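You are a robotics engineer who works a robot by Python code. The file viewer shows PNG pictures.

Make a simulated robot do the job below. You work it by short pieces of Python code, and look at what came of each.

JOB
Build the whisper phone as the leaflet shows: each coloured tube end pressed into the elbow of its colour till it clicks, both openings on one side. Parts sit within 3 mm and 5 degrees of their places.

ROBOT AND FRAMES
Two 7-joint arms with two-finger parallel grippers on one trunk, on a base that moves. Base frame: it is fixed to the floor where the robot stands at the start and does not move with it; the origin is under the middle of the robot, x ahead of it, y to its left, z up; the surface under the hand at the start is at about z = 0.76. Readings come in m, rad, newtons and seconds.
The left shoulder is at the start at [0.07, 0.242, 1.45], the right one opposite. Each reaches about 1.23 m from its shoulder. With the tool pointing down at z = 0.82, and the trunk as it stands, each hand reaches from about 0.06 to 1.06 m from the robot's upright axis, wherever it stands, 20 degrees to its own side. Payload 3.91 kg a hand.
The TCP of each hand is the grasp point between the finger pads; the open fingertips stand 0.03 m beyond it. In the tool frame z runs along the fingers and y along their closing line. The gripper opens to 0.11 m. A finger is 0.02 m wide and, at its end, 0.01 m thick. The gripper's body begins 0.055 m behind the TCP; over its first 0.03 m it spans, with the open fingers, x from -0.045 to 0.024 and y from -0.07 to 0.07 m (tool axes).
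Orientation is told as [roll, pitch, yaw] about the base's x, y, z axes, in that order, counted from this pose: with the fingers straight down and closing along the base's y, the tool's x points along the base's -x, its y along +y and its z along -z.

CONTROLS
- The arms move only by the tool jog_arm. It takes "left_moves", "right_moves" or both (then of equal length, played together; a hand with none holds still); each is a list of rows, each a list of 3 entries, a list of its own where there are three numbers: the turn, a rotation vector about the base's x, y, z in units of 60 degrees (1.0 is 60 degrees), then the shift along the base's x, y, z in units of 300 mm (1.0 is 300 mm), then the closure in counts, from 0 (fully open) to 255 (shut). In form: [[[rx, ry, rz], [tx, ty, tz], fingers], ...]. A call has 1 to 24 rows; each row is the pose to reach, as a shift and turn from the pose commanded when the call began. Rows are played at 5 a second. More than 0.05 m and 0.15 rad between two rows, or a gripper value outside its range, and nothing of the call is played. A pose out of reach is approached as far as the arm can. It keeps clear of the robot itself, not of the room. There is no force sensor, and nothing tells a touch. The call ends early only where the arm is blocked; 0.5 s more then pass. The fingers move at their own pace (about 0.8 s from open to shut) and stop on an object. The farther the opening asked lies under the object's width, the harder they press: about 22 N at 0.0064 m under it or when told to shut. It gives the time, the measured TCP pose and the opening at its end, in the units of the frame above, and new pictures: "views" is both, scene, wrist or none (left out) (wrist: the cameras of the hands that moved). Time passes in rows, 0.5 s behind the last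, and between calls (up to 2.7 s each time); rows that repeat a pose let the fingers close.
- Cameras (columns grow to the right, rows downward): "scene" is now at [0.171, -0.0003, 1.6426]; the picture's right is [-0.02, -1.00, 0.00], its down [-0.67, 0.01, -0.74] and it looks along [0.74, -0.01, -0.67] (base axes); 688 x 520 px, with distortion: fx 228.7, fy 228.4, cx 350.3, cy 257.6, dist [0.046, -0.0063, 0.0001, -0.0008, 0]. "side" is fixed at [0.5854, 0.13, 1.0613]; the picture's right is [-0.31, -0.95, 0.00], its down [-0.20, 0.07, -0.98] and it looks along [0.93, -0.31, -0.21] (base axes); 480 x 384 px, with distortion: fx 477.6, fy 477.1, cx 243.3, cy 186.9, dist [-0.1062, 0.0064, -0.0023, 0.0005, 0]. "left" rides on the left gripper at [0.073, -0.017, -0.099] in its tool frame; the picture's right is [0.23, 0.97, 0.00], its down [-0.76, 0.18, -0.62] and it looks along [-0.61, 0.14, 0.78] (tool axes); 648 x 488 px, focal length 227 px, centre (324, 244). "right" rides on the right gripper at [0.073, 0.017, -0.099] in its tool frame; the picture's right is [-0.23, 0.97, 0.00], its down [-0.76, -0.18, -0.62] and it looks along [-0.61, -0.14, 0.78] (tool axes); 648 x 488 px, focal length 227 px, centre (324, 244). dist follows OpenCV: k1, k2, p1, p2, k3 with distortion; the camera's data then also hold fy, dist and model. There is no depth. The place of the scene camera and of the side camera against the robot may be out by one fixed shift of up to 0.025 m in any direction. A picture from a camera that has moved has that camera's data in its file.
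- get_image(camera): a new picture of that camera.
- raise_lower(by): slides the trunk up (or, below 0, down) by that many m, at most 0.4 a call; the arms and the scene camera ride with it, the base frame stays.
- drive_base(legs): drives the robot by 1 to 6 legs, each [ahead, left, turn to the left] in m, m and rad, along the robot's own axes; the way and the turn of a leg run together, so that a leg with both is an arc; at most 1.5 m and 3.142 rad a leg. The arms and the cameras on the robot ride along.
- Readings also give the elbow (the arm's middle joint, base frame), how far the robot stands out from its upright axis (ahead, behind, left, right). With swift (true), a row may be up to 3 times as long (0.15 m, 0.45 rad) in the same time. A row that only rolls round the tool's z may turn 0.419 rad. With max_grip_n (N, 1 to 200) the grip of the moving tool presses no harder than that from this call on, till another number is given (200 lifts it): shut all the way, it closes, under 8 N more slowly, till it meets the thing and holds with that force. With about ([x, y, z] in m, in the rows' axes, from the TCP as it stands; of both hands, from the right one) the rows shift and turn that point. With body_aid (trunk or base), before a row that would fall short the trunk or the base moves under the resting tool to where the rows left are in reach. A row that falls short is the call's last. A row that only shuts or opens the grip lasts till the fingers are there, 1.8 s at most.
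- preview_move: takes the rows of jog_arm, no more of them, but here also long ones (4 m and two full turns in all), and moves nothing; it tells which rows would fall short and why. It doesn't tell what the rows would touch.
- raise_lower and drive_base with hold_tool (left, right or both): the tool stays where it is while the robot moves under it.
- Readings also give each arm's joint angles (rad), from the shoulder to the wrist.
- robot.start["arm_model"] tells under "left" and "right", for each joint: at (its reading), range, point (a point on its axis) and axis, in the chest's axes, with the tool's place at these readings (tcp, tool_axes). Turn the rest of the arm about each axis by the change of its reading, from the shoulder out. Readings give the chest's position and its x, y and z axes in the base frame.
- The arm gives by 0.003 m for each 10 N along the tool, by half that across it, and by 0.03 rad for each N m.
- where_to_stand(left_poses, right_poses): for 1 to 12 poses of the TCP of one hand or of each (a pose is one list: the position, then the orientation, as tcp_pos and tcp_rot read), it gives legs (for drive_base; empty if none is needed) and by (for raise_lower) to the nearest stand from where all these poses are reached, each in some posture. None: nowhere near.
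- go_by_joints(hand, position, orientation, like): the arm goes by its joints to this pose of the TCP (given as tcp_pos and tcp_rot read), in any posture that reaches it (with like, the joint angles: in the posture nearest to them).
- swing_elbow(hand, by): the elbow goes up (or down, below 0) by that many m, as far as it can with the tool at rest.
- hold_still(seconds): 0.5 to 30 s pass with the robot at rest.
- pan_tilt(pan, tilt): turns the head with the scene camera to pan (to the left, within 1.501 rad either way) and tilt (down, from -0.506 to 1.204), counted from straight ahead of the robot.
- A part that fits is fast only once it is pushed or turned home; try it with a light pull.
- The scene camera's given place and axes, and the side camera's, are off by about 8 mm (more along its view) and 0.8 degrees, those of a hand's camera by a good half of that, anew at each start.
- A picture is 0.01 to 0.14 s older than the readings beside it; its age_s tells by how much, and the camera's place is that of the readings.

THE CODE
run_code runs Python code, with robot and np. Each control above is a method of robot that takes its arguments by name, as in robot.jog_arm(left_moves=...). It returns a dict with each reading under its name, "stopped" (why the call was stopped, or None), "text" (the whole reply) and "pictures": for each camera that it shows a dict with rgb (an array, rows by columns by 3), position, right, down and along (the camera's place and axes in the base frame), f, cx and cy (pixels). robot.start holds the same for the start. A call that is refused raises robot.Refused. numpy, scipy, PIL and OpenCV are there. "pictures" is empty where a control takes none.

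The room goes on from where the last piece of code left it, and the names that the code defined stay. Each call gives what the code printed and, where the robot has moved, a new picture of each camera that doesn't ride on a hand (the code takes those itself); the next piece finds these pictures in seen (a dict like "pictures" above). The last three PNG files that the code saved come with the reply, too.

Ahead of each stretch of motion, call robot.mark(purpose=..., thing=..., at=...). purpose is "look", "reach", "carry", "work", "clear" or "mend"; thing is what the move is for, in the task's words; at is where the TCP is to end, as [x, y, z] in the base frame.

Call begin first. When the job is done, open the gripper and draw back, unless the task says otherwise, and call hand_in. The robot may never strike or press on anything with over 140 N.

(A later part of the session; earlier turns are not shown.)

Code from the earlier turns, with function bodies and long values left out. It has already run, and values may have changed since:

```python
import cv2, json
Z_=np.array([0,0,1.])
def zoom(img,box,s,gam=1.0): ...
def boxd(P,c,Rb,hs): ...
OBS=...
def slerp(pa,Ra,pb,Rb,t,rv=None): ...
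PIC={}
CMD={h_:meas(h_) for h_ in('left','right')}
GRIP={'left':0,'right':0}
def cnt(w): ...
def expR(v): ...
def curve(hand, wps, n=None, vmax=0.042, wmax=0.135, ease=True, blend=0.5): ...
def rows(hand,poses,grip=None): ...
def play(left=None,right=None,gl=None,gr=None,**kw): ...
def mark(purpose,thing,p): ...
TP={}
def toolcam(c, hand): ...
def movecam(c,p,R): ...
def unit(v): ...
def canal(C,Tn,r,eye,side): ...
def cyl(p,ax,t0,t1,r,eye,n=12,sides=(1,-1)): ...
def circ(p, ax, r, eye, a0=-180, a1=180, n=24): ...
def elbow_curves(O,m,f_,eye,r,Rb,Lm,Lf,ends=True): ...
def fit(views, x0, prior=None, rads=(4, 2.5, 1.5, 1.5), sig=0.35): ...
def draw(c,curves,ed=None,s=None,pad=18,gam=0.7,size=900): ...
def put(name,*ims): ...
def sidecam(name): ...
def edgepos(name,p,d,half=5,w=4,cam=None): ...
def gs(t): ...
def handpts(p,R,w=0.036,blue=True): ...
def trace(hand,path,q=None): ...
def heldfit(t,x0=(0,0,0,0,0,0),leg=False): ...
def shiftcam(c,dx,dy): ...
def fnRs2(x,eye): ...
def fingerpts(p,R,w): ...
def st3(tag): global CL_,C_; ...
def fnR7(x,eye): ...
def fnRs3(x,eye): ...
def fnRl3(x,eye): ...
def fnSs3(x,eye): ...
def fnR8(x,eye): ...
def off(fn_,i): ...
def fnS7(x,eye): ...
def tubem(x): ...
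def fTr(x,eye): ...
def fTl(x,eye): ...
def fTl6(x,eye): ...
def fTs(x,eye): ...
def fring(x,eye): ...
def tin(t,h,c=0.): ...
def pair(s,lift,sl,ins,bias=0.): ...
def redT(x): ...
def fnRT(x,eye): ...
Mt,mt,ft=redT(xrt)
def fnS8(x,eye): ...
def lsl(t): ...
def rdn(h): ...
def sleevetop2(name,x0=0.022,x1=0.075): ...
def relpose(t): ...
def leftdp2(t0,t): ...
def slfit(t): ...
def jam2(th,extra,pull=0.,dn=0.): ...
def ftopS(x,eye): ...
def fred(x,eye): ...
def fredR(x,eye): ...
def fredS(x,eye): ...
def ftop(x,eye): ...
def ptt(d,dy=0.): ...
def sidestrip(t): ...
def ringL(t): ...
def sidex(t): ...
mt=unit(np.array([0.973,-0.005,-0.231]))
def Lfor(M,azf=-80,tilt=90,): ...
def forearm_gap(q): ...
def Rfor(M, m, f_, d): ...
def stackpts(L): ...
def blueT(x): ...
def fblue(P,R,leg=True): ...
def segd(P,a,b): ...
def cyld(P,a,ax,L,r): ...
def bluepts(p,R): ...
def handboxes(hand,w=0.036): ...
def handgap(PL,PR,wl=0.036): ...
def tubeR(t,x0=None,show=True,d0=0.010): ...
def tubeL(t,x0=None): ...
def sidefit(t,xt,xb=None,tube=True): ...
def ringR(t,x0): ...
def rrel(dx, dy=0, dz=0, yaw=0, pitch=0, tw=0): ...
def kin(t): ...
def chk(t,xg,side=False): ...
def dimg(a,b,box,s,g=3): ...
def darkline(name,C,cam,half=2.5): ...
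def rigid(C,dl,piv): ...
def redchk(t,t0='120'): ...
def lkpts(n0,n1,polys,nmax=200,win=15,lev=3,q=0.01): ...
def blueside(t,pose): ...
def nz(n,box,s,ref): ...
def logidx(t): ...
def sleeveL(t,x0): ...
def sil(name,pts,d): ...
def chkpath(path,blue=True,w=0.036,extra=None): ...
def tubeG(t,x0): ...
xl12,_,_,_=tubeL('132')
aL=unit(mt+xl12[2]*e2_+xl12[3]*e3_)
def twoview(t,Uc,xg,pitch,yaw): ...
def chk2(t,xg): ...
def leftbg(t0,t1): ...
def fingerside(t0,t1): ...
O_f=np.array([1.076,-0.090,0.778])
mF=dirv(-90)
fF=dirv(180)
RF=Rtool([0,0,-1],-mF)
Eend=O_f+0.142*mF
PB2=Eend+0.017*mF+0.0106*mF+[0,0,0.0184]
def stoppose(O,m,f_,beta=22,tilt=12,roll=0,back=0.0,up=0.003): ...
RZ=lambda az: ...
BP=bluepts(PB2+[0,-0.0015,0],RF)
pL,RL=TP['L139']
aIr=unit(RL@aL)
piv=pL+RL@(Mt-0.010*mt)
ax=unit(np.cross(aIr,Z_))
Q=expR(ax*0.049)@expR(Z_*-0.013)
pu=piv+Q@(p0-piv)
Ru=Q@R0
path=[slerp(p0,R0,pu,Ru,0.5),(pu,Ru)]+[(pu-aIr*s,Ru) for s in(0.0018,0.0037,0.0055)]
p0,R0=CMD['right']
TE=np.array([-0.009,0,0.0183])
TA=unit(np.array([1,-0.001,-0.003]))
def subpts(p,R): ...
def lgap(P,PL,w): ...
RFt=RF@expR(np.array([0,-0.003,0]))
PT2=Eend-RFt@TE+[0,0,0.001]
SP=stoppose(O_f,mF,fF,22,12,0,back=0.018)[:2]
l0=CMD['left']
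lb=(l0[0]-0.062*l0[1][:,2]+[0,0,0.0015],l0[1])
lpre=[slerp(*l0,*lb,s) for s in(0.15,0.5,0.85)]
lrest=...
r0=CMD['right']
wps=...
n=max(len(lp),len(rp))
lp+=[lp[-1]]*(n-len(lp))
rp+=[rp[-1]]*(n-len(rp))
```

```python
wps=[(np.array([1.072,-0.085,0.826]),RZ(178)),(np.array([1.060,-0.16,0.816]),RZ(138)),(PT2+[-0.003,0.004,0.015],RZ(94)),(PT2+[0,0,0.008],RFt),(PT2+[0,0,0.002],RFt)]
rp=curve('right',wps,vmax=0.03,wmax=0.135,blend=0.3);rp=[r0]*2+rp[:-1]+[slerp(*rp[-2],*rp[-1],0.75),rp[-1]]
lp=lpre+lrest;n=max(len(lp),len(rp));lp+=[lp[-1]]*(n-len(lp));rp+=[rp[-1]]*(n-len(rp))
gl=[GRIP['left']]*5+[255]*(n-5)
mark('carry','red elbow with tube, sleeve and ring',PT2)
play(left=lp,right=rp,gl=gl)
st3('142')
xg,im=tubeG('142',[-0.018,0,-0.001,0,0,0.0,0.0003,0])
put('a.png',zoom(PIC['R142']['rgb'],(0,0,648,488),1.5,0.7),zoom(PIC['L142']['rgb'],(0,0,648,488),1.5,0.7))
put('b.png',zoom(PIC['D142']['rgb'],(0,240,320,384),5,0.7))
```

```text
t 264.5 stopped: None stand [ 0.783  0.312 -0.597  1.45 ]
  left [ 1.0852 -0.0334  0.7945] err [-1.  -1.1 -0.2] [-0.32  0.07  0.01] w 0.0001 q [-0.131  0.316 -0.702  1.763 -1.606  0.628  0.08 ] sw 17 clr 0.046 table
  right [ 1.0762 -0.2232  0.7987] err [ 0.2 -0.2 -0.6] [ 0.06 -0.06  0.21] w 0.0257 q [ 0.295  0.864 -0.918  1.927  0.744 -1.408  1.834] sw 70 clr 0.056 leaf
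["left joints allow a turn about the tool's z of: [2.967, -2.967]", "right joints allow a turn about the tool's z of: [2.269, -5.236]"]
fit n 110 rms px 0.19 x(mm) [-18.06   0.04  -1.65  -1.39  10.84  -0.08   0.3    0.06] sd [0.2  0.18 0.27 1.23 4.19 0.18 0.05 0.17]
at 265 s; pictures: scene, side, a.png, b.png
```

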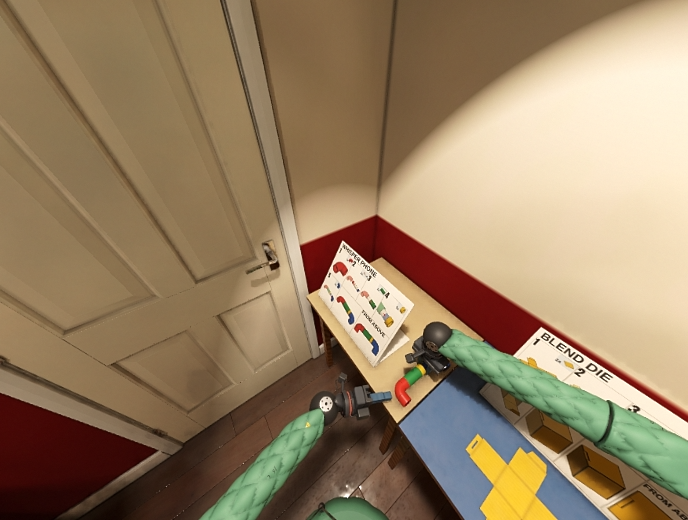

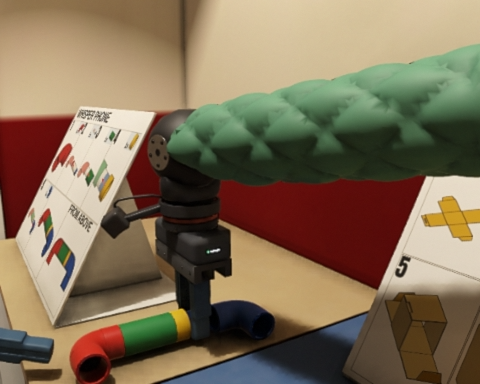

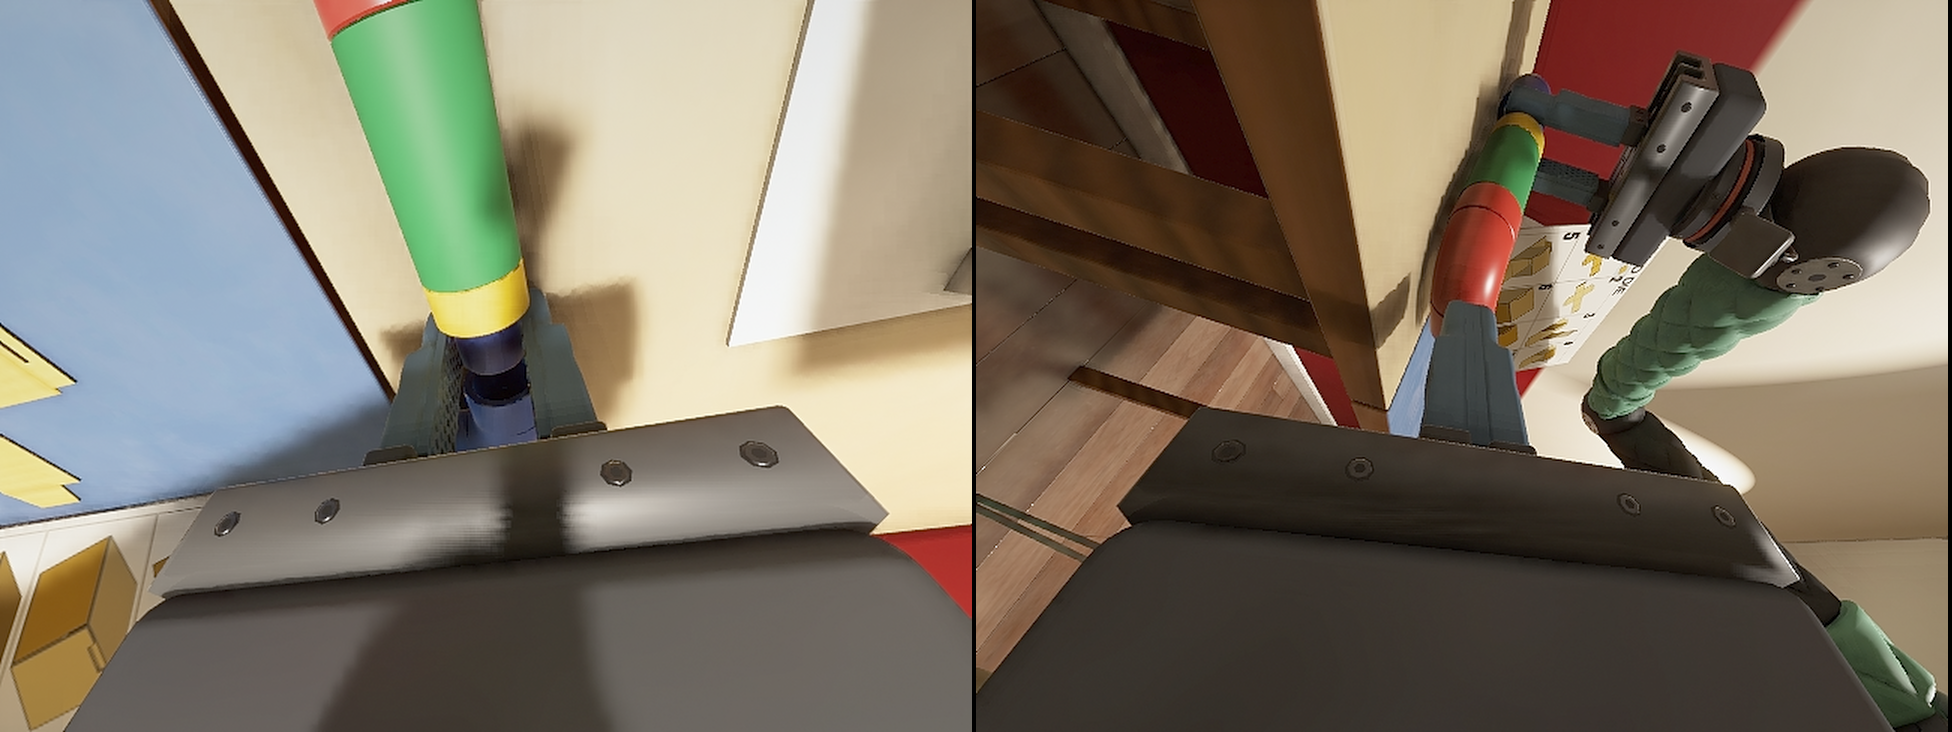

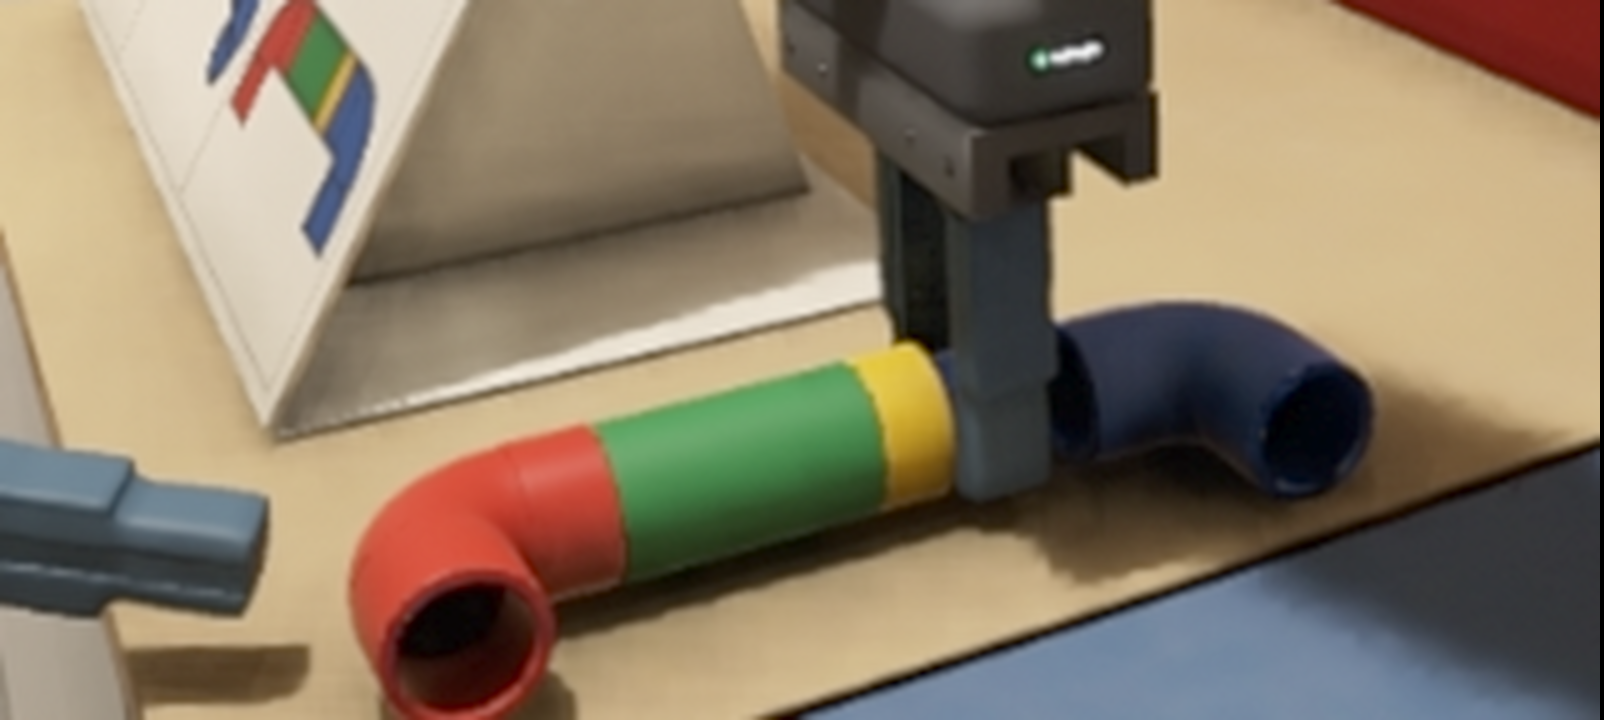

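```python
p0,R0=CMD['right']
play(right=[(p0-[0,0,s],R0) for s in(0.0015,0.0028,0.0034)])
st3('143')
xg,im=tubeG('143',[-0.018,0,-0.0015,0,0,0.0,0.0003,0])
def lk(n0,n1,pts,win=11):
    A=PIC[n0]['rgb'];B=PIC[n1]['rgb']
    q,s,e=cv2.calcOpticalFlowPyrLK(A,B,np.float32(pts)[:,None],None,winSize=(win,win),maxLevel=2);return np.round(q[:,0]-np.float32(pts),2)
print('side: red opening, red/green top, green/yellow top, ring top, finger tip, body')
print(lk('D142','D143',[(95,356),(119,325),(170,312),(184,309),(195,338),(195,283)]))
print('left cam: red seam, red/green, green/yellow');print(lk('L142','L143',[(345,139),(350,124),(365,82)]))
put('a.png',*dimg('D142','D143',(60,290,230,384),3.7))
```

```text
t 265.3 stopped: None stand [ 0.783  0.312 -0.598  1.45 ]
  left [ 1.0837 -0.0332  0.7945] err [-2.5 -0.9 -0.2] [-0.32  0.07  0.01] w 0.0001 q [-0.131  0.314 -0.703  1.761 -1.607  0.627  0.08 ] sw 17 clr 0.045 table
  right [ 1.0753 -0.2229  0.7952] err [-0.7  0.1 -0.7] [ 0.06 -0.06  0.21] w 0.0257 q [ 0.295  0.86  -0.92   1.922  0.74  -1.405  1.834] sw 70 clr 0.055 leaf
["right joints allow a turn about the tool's z of: [2.269, -5.236]"]
fit n 109 rms px 0.19 x(mm) [-18.14   0.13  -1.5   -1.38   6.68  -0.1    0.3   -0.03] sd [0.2  0.18 0.27 1.22 4.18 0.18 0.05 0.18]
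side: red opening, red/green top, green/yellow top, ring top, finger tip, body
[[-0.79  2.6 ]
 [-0.37  2.3 ]
 [-0.31  2.36]
 [-0.16  2.39]
 [-0.48  1.81]
 [-0.49  2.7 ]]
left cam: red seam, red/green, green/yellow
[[-3.82 -1.47]
 [-3.65 -1.55]
 [ 0.65  1.61]]
at 265 s; pictures: scene, side, a.png
```

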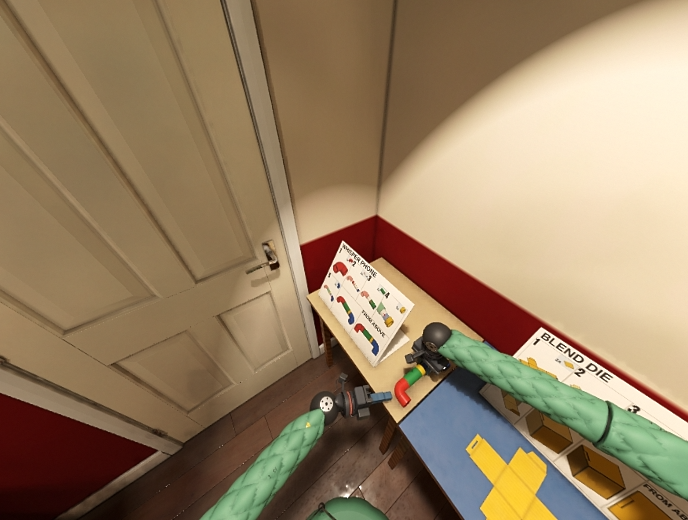

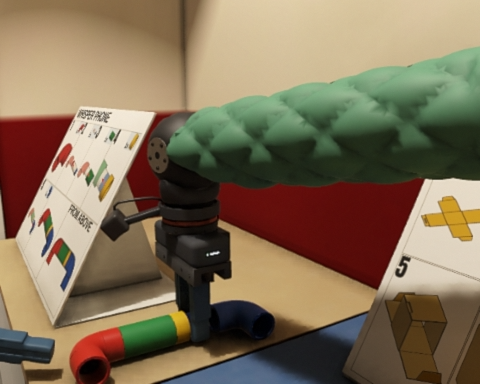

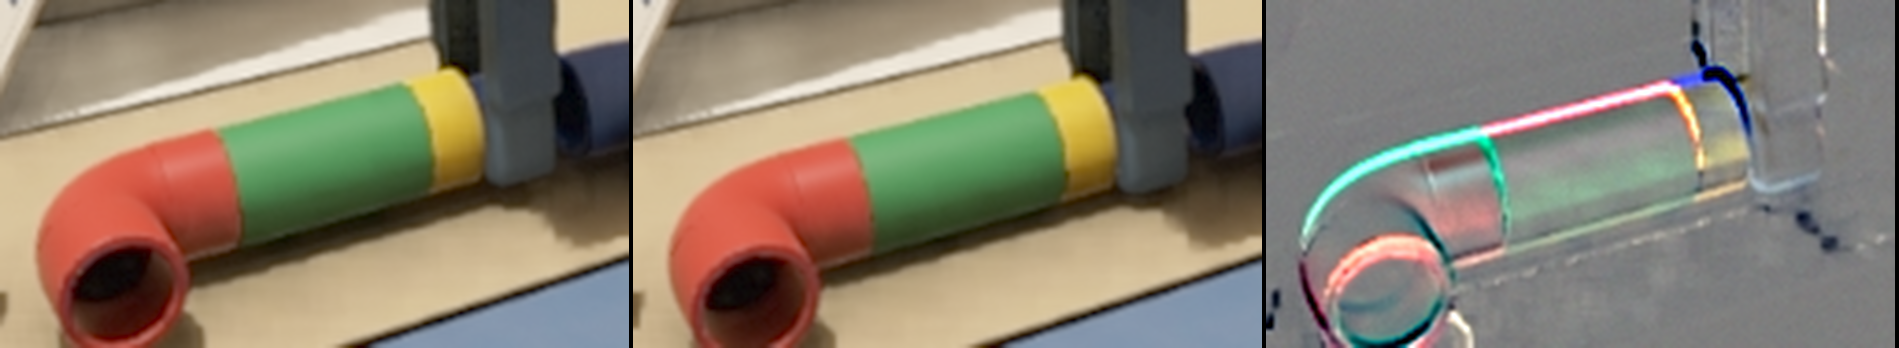

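```python
p0,R0=CMD['right']
play(right=[(p0-[0,0,s],R0) for s in(0.0008,0.0012)])
st3('144')
xg,im=tubeG('144',[-0.018,0,-0.0015,0,0,0.0,0.0003,0])
def topedge(t): return np.round([edgepos('D'+t,p,d,3,3) for p,d in(((95,345),(0,1)),((100,333),(0.4,1)),((113,328.5),(0.2,1)),((130,324.5),(0.25,1)),((160,316.5),(0.25,1)),((176,312.5),(0.25,1)),((200,341),(0.2,1)),((205,259),(0.1,1)))],2)
for t in('142','143','144'): print(t,topedge(t))
put('a.png',*dimg('D143','D144',(60,250,230,384),3.7,g=5))
```

```text
t 266.1 stopped: None stand [ 0.783  0.312 -0.597  1.45 ]
  left [ 1.0837 -0.033   0.7945] err [-2.5 -0.7 -0.2] [-0.22  0.03  0.01] w 0.0001 q [-0.131  0.314 -0.703  1.761 -1.607  0.627  0.08 ] sw 17 clr 0.045 table
  right [ 1.075  -0.2223  0.7941] err [-1.   0.6 -0.6] [ 0.46 -0.11 -0.08] w 0.0257 q [ 0.291  0.86  -0.918  1.92   0.747 -1.401  1.831] sw 70 clr 0.056 leaf
["right joints allow a turn about the tool's z of: [2.269, -5.236]"]
fit n 109 rms px 0.17 x(mm) [-17.95   0.35  -1.66  -0.3    3.39  -0.8    0.3    0.32] sd [0.2  0.18 0.27 1.21 4.17 0.18 0.05 0.18]
142 [-1.39 -2.27 -2.3  -2.29 -2.19 -2.08 -2.14  2.18]
143 [ 2.02 -1.99 -1.   -1.02 -0.49 -0.74 -0.38 -2.33]
144 [ 2.16 -1.79 -0.63 -1.02 -0.36 -0.51  0.46 -2.08]
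at 266 s; pictures: scene, side, a.png
```

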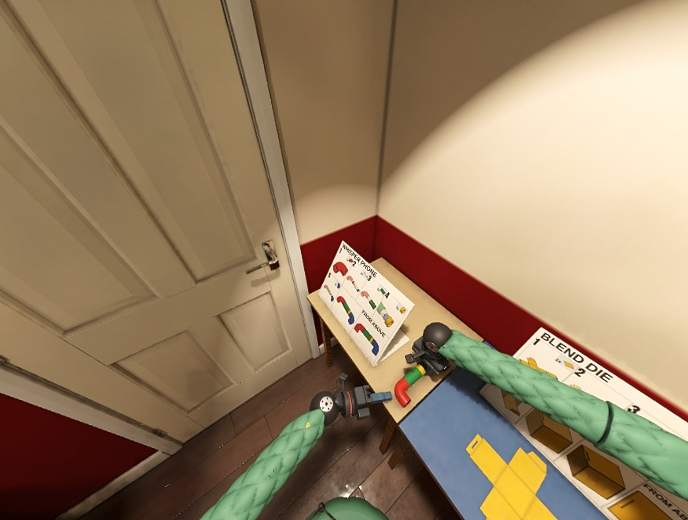

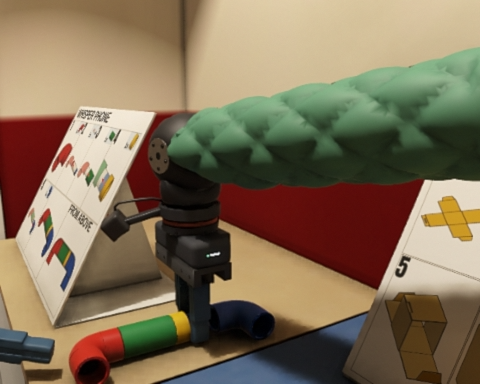

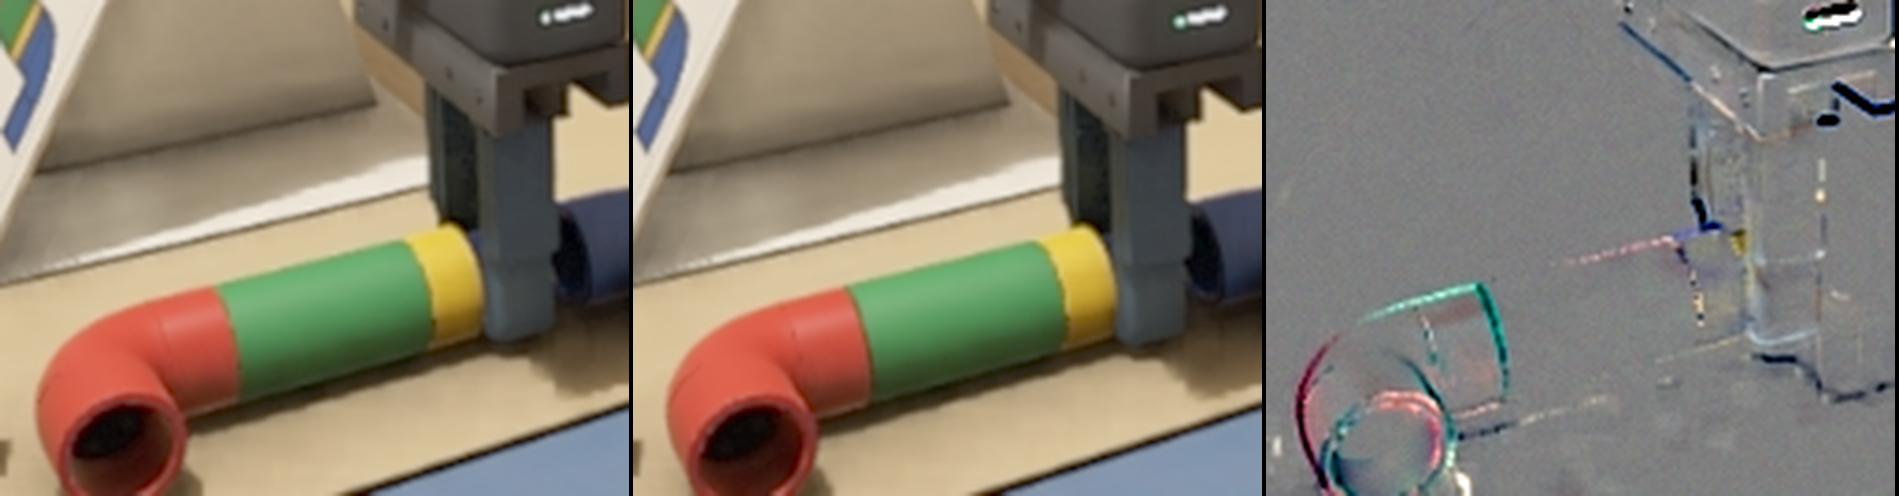

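```python
p0,R0=CMD['right'];pg=PB2+[0,-0.0013,0.0]
mark('reach','blue elbow',pg)
path=curve('right',[(pg,RF)],vmax=0.014)
play(right=[(p0,R0)]+path,gr=cnt(0.047))
st3('145')
x145,im=heldfit('145',[0.0006,0,-0.0005,0,0,0]);print(np.array([0.0100,0.0003,0.0187])+x145[:3],np.degrees(x145[3:6]))
for t in('144','145'): print(t,topedge(t))
put('a.png',zoom(PIC['R145']['rgb'],(200,0,440,280),3.3,0.6),im)
put('b.png',zoom(PIC['D145']['rgb'],(0,240,320,384),5,0.7))
```

```text
t 268.1 stopped: None stand [ 0.783  0.312 -0.598  1.45 ]
  left [ 1.0837 -0.0331  0.7945] err [-2.5 -0.8 -0.2] [-0.22  0.03  0.01] w 0.0001 q [-0.131  0.314 -0.703  1.761 -1.607  0.627  0.08 ] sw 17 clr 0.045 table
  right [ 1.0766 -0.2611  0.7962] err [ 0.6 -0.2 -0.2] [ 0.    0.17 -0.02] w 0.0465 q [ 0.309  0.88  -0.897  1.874  0.782 -1.388  1.775] sw 72 clr 0.063 leaf
["right joints allow a turn about the tool's z of: [2.269, -5.061]"]
fit n 86 rms px 0.35 x(mm) [ 0.21 -2.19  1.72 25.58  1.16 24.99  0.61] sd [0.15 0.08 0.23 6.99 3.15 3.12 0.1 ]
[ 0.01021441 -0.00189241  0.0204151 ] [1.46563559 0.06619944 1.43192889]
144 [ 2.16 -1.79 -0.63 -1.02 -0.36 -0.51  0.46 -2.08]
145 [ 2.26 -1.44 -0.09 -0.1   0.55  0.41  0.79 -1.21]
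at 268 s; pictures: scene, side, a.png, b.png
```

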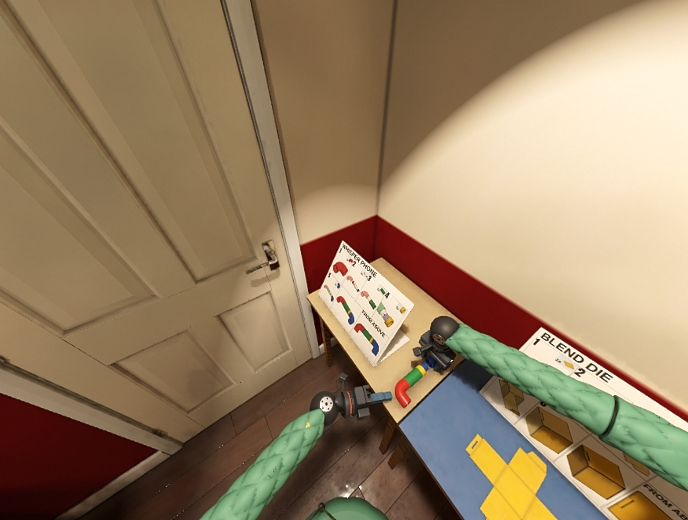

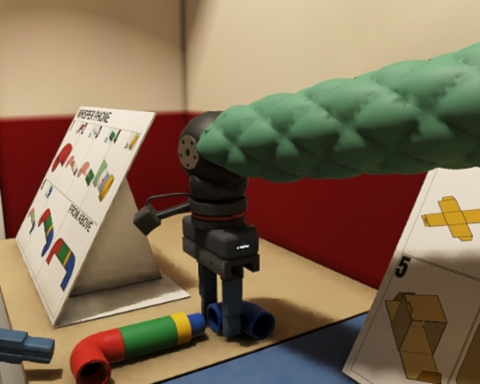

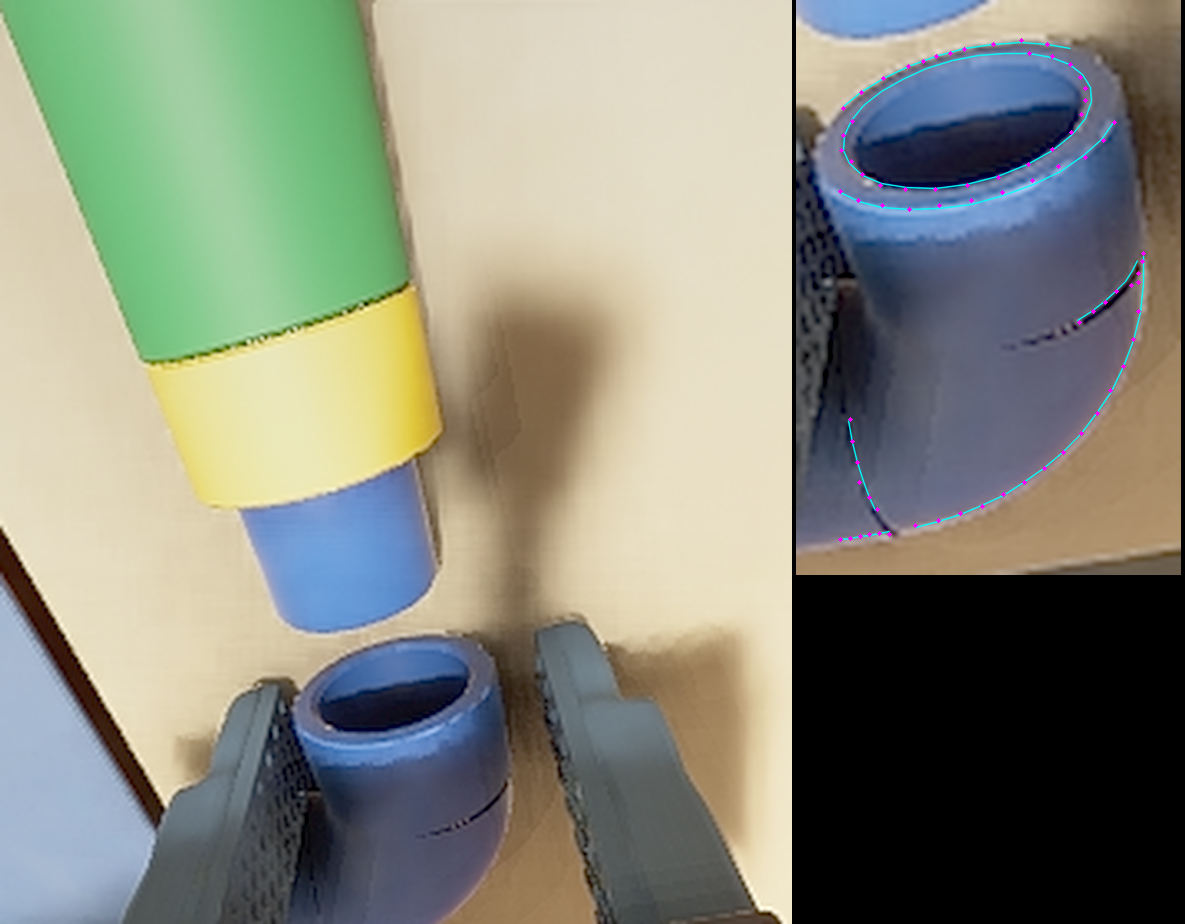

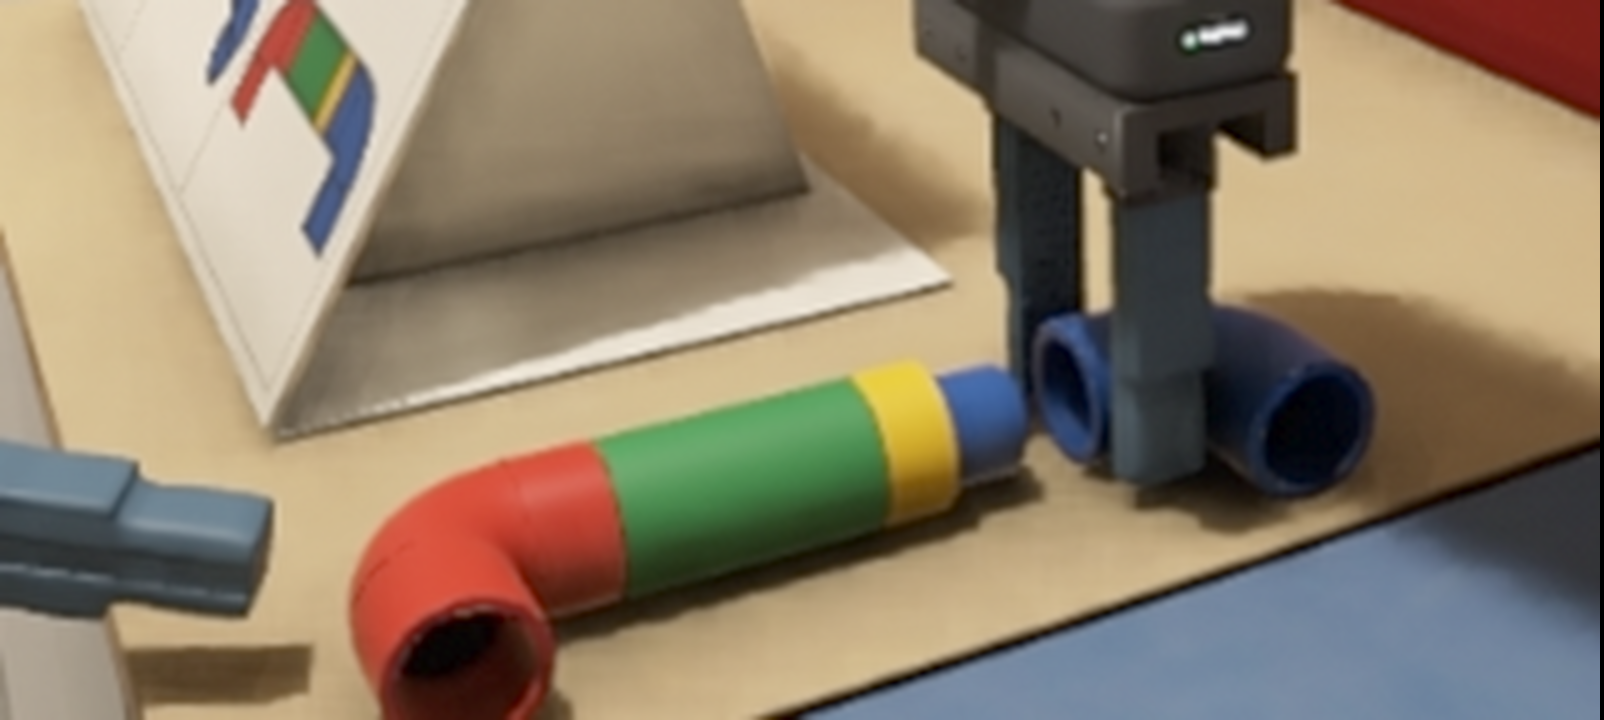

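```python
put('a.png',*dimg('L144','L145',(290,60,390,210),6,g=3))
put('b.png',*dimg('L143','L144',(290,60,390,210),6,g=3))
put('c.png',*dimg('D144','D145',(60,290,230,384),3.7,g=3))
xt,im=tubeR('145',[0.020,-0.002,0.0005,0,0,0,0,0,0])
```

```text
fit n 111 rms px 0.31 x(mm) [ 20.47  -2.16  -0.93   7.71 -49.09  -0.42   0.06  -0.47   0.08] sd [0.17 0.09 0.37 2.23 5.64 0.17 0.26 0.1  0.04]
at 268 s; pictures: a.png, b.png, c.png
```

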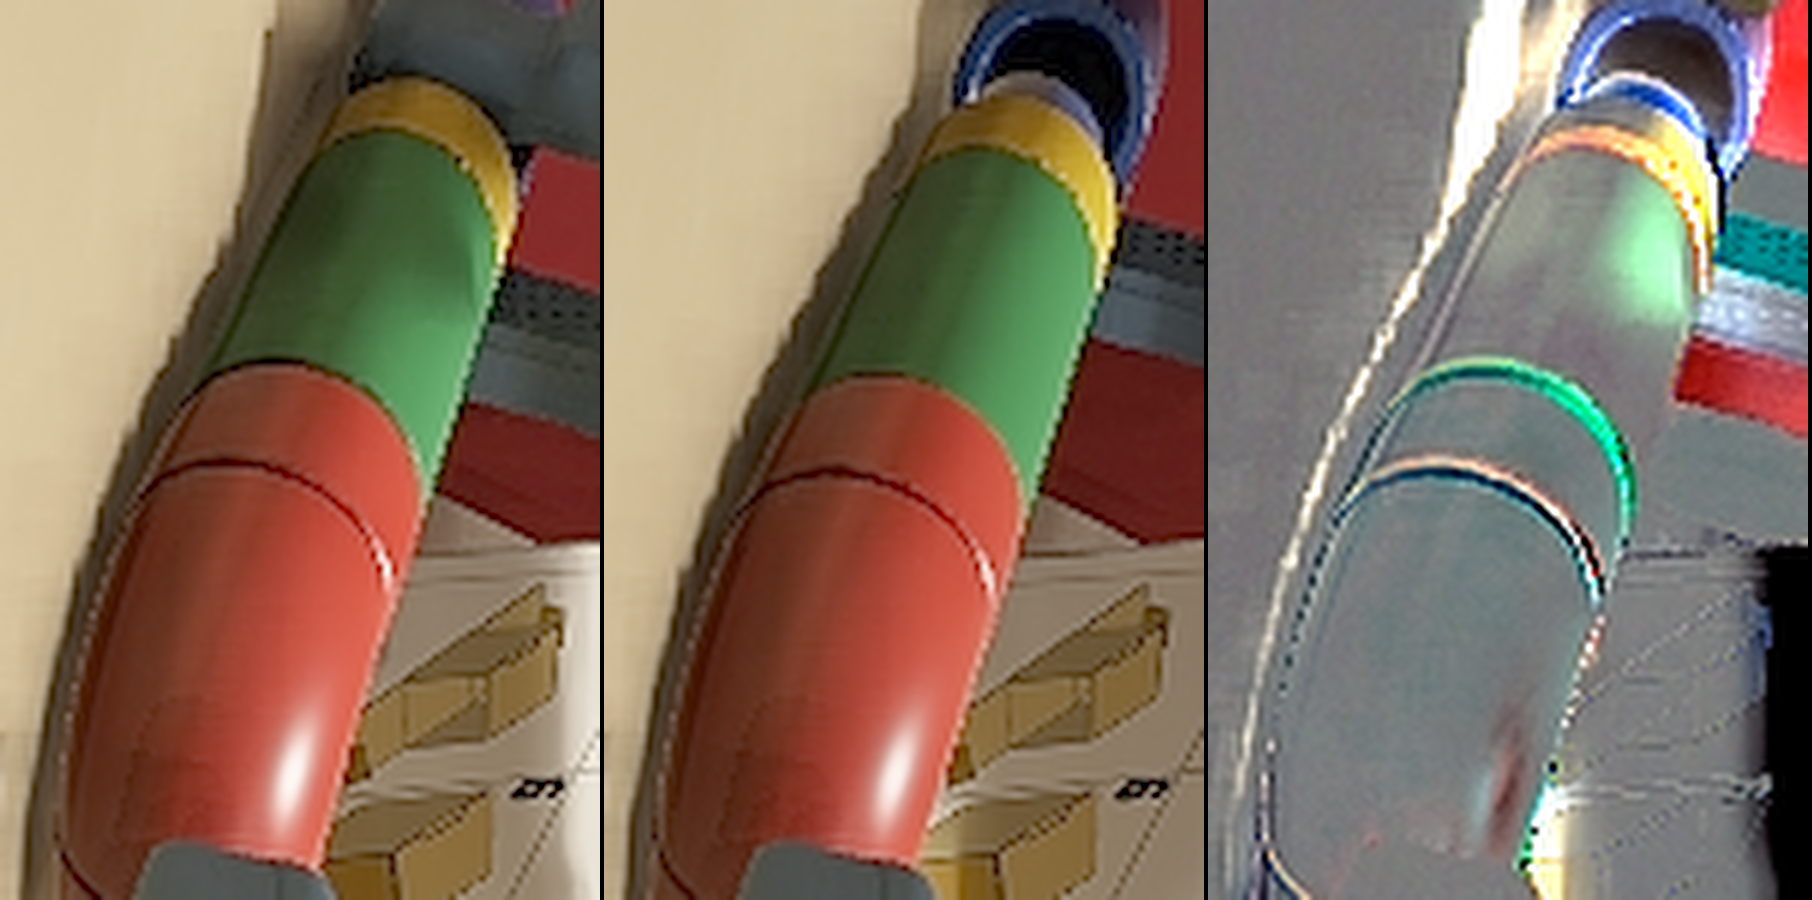

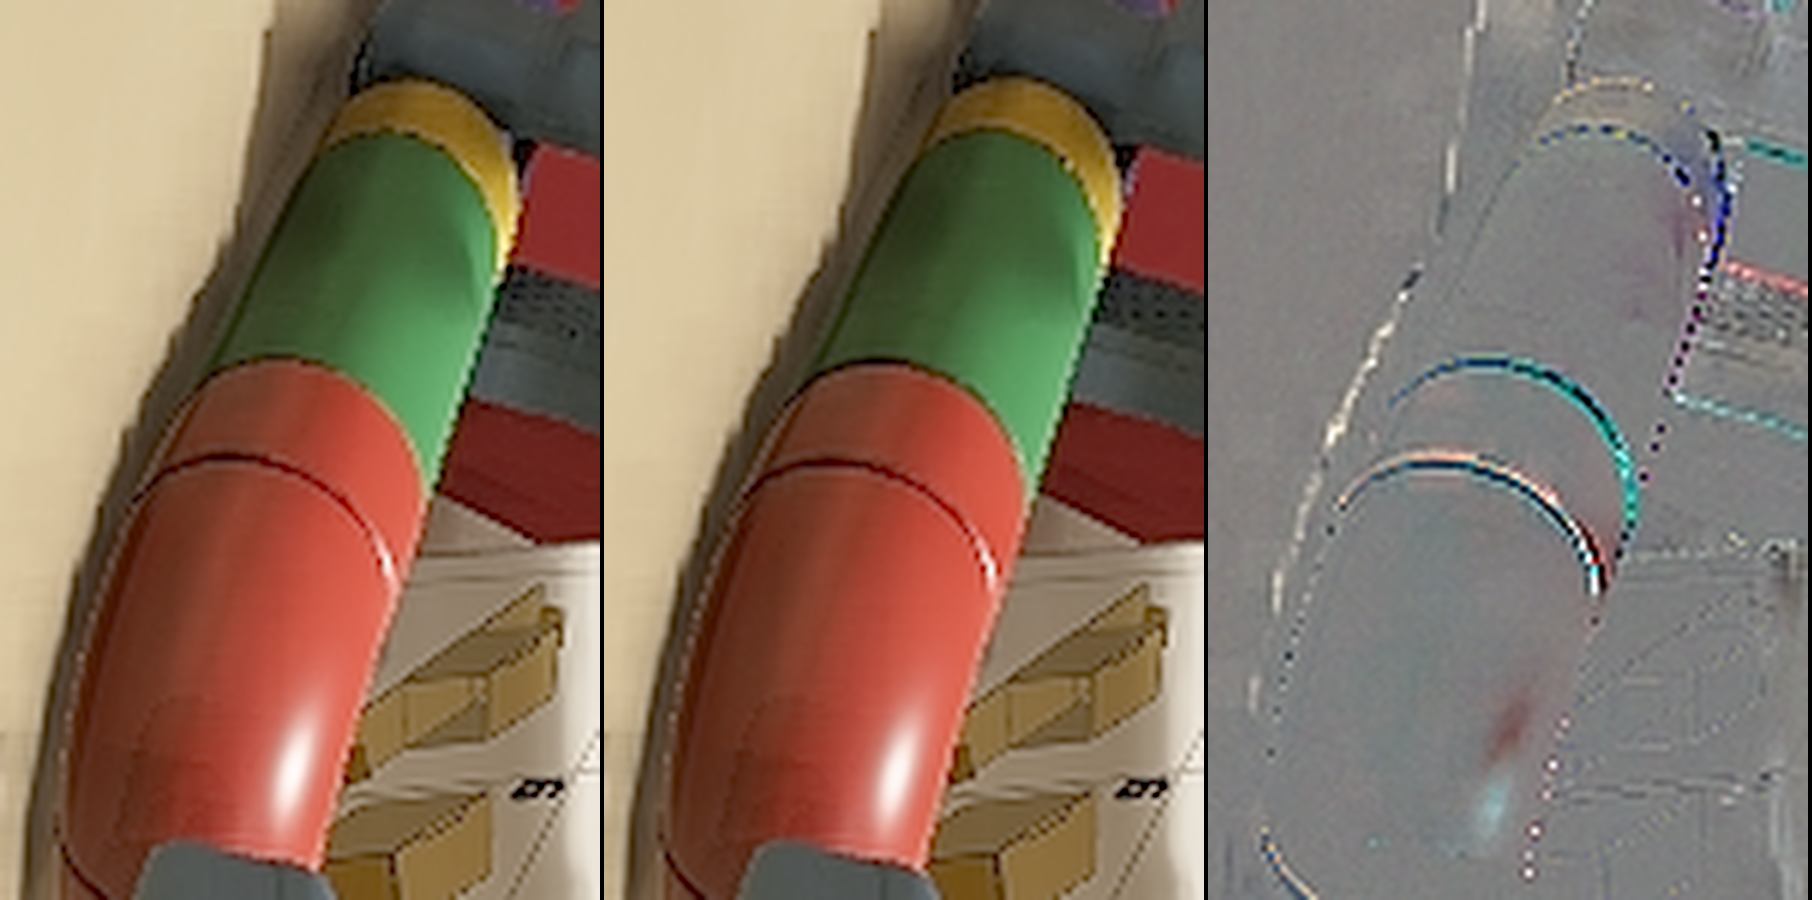

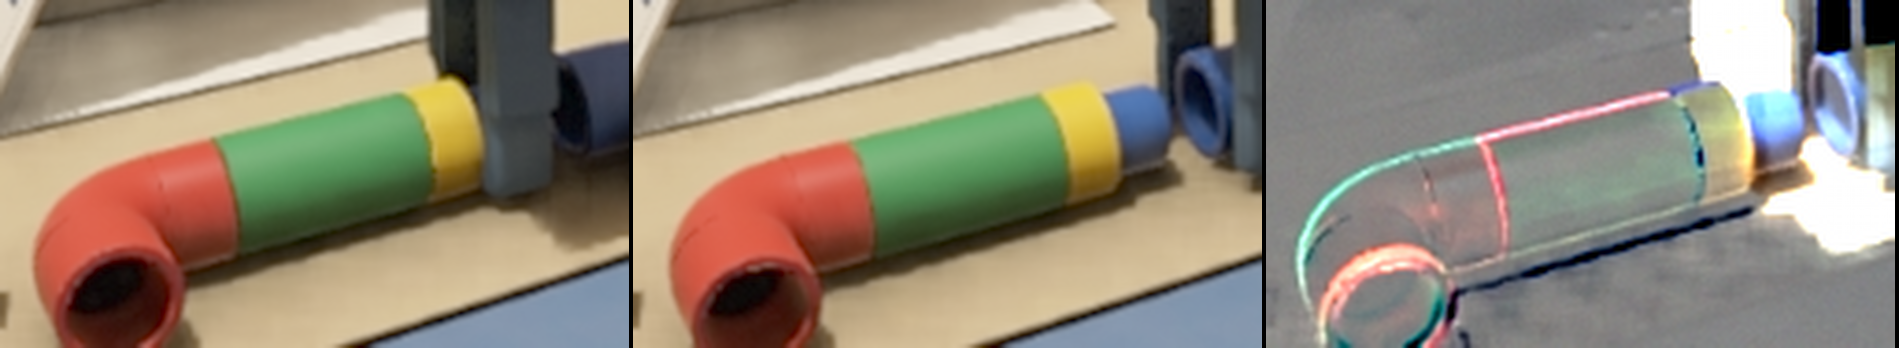

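```python
CLs=movecam(toolcam(PIC['L145'],'left'),*TP['L145'])
def camL(t,pose=None): return movecam(toolcam(PIC['L'+t],'left'),*(pose or TP['L145']))
def redfit(t,x0,shD=(0.00673,0.00439),pose=None,show=True):
    Lc=camL(t,pose);D=shiftcam(sidecam('D'+t),*shD)
    def geo(x):
        Q=expR(np.array([x[4],x[5],x[3]]));return O_f+x[:3],Q@mF,Q@fF
    def fL(x,eye):
        O,m,f_=geo(x);S=elbow_curves(O,m,f_,eye,0.018,0.022,0.042,0.048,ends=False)
        Cc=lambda s:canal(*(lambda a:(O+0.022*(m+f_)-0.022*(np.sin(a)*m+np.cos(a)*f_),-np.cos(a)*m+np.sin(a)*f_))(np.linspace(0.1,1.0,10)[:,None]),0.018,eye,s)
        return circ(O+0.042*m,m,0.018,eye,-55,65,14)+circ(O+0.022*m,m,0.018,eye,-65,65,16)+[Cc(1),Cc(-1)]+cyl(O,m,0.024,0.04,0.018,eye,5)
    def fD(x,eye):
        O,m,f_=geo(x);O=O+x[6]*D['right']+x[7]*D['down'];S=elbow_curves(O,m,f_,eye,0.018,0.022,0.042,0.048,ends=False)
        return [S[0]]+circ(O+0.042*m,m,0.018,eye,-65,65,14)+circ(O+0.048*f_,f_,0.014,eye,-100,100,16)+circ(O+0.048*f_,f_,0.018,eye,60,300,20)+cyl(O,m,0.026,0.04,0.018,eye,5)
    x,ED=fit([(Lc,fL,None),(D,fD,None)],x0,prior=[.005,.005,.002,.05,.03,.03,.003,.003],rads=(4,2.5,1.5,1.2,1.0))
    return x,[draw(Lc,fL(x,Lc['position']),ED[0],s=6,pad=8,gam=0.6),draw(D,fD(x,D['position']),ED[1],s=8,pad=8,gam=0.6)]
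def ringfit(t,x0,xr,shD=(0.00673,0.00439),pose=None):
    Lc=camL(t,pose);D=shiftcam(sidecam('D'+t),*shD)
    def fL(x,eye): return circ(O_f+x+0.104*mF,mF,0.018,eye,-60,75,16)
    def fD(x,eye):
        c=O_f+x+0.104*mF+xr[6]*D['right']+xr[7]*D['down'];return circ(c,mF,0.018,eye,-65,65,14)+cyl(c,mF,-0.012,0.012,0.018,eye,7)
    x,ED=fit([(Lc,fL,None),(D,fD,None)],x0,prior=[.005,.005,.002],rads=(4,2.5,1.5,1.2,1.0));return x
ims=[];XR={}
for t in('142','143','144','145'):
    xr,im=redfit(t,[0,0,0.002 if t=='142' else 0,0,0,0,0,0]);XR[t]=xr;xq=ringfit(t,[0,0,0],xr)
    pred=xr[:3]+0.104*(expR(np.array([xr[4],xr[5],xr[3]]))@mF-mF)
    print(t,'ring minus rigid prediction',np.round((xq-pred)*1e3,2))
put('a.png',*im)
```

```text
fit n 135 rms px 0.32 x(mm) [ -2.22  -1.86   2.14  18.22 -12.93  94.01  -1.23   1.9 ] sd [0.35 0.56 0.12 3.24 4.67 4.08 0.66 0.12]
fit n 47 rms px 0.26 x(mm) [-1.05 -2.53  2.28] sd [0.1  0.12 0.11]
142 ring minus rigid prediction [-0.78 -0.69 -1.11]
fit n 132 rms px 0.29 x(mm) [ -0.3    0.83  -0.61  12.72 -16.48  89.55   1.47   2.26] sd [0.33 0.52 0.12 3.08 4.35 4.   0.61 0.12]
fit n 47 rms px 0.25 x(mm) [ 0.6   0.12 -0.17] sd [0.1  0.13 0.1 ]
143 ring minus rigid prediction [-0.5  -0.73 -1.22]
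fit n 132 rms px 0.3 x(mm) [ -2.05  -1.91  -0.7    6.77 -17.82  90.42  -2.39   2.62] sd [0.38 0.58 0.12 2.99 4.32 3.9  0.7  0.12]
fit n 47 rms px 0.26 x(mm) [-0.67 -3.64 -0.47] sd [0.1  0.12 0.11]
144 ring minus rigid prediction [ 0.59 -1.75 -1.6 ]
fit n 133 rms px 0.33 x(mm) [ -3.99  -2.97  -0.53   2.18 -14.97  89.93  -2.76   2.32] sd [0.36 0.54 0.12 3.32 4.3  4.19 0.65 0.12]
fit n 47 rms px 0.22 x(mm) [-3.22 -3.8  -0.65] sd [0.11 0.11 0.11]
145 ring minus rigid prediction [ 0.47 -0.85 -1.66]
at 268 s; pictures: a.png
```

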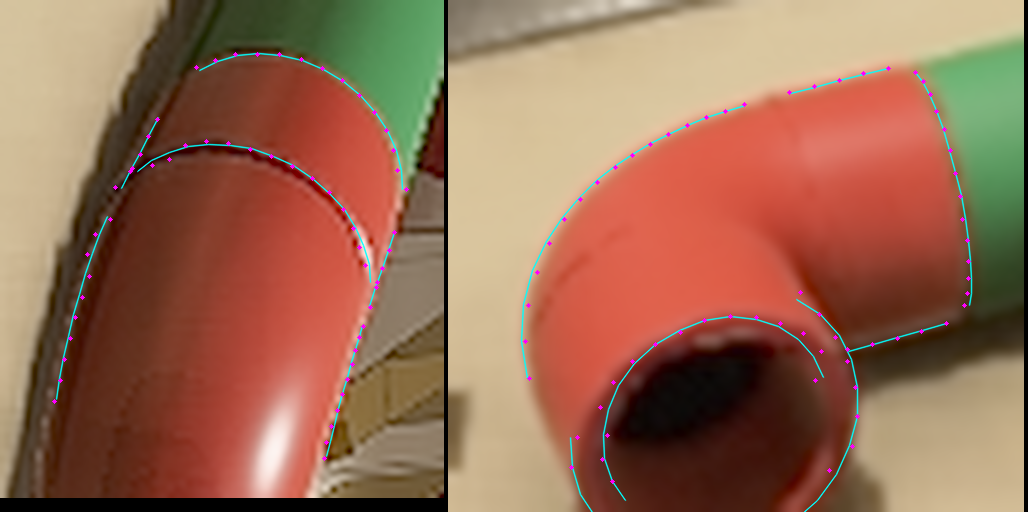

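```python
D=shiftcam(sidecam('D145'),0.00673,0.00439)
xr=XR['145'];O=O_f+[-0.003,-0.001,0]+0.0*D['right']+0.0022*D['down']
cs=elbow_curves(O,mF,fF,D['position'],0.018,0.022,0.042,0.048,ends=False)+circ(O+0.048*fF,fF,0.018,D['position'])+circ(O+0.048*fF,fF,0.014,D['position'])+circ(O+0.042*mF,mF,0.018,D['position'],-80,80)+circ(O+0.022*fF,fF,0.018,D['position'],-120,120)
pR,RR=TP['R145'];Ob=pR+RR@np.array([0.0106,-0.002,0.0185])+0.042*mF+0.0022*D['down']
cb=elbow_curves(Ob,-mF,fF,D['position'],0.018,0.022,0.042,0.048,ends=False)+circ(Ob+0.048*fF,fF,0.018,D['position'])+circ(Ob+0.048*fF,fF,0.014,D['position'])+circ(Ob-0.042*mF,mF,0.018,D['position'])
put('a.png',draw(D,cs,s=12,pad=6,gam=0.6),draw(D,cb,s=12,pad=6,gam=0.5))
put('b.png',zoom(PIC['D145']['f32'],(62,325,132,384),14,0.6),zoom(PIC['D145']['f32'],(215,290,285,349),14,0.5))
```

```text
at 268 s; pictures: a.png, b.png
```

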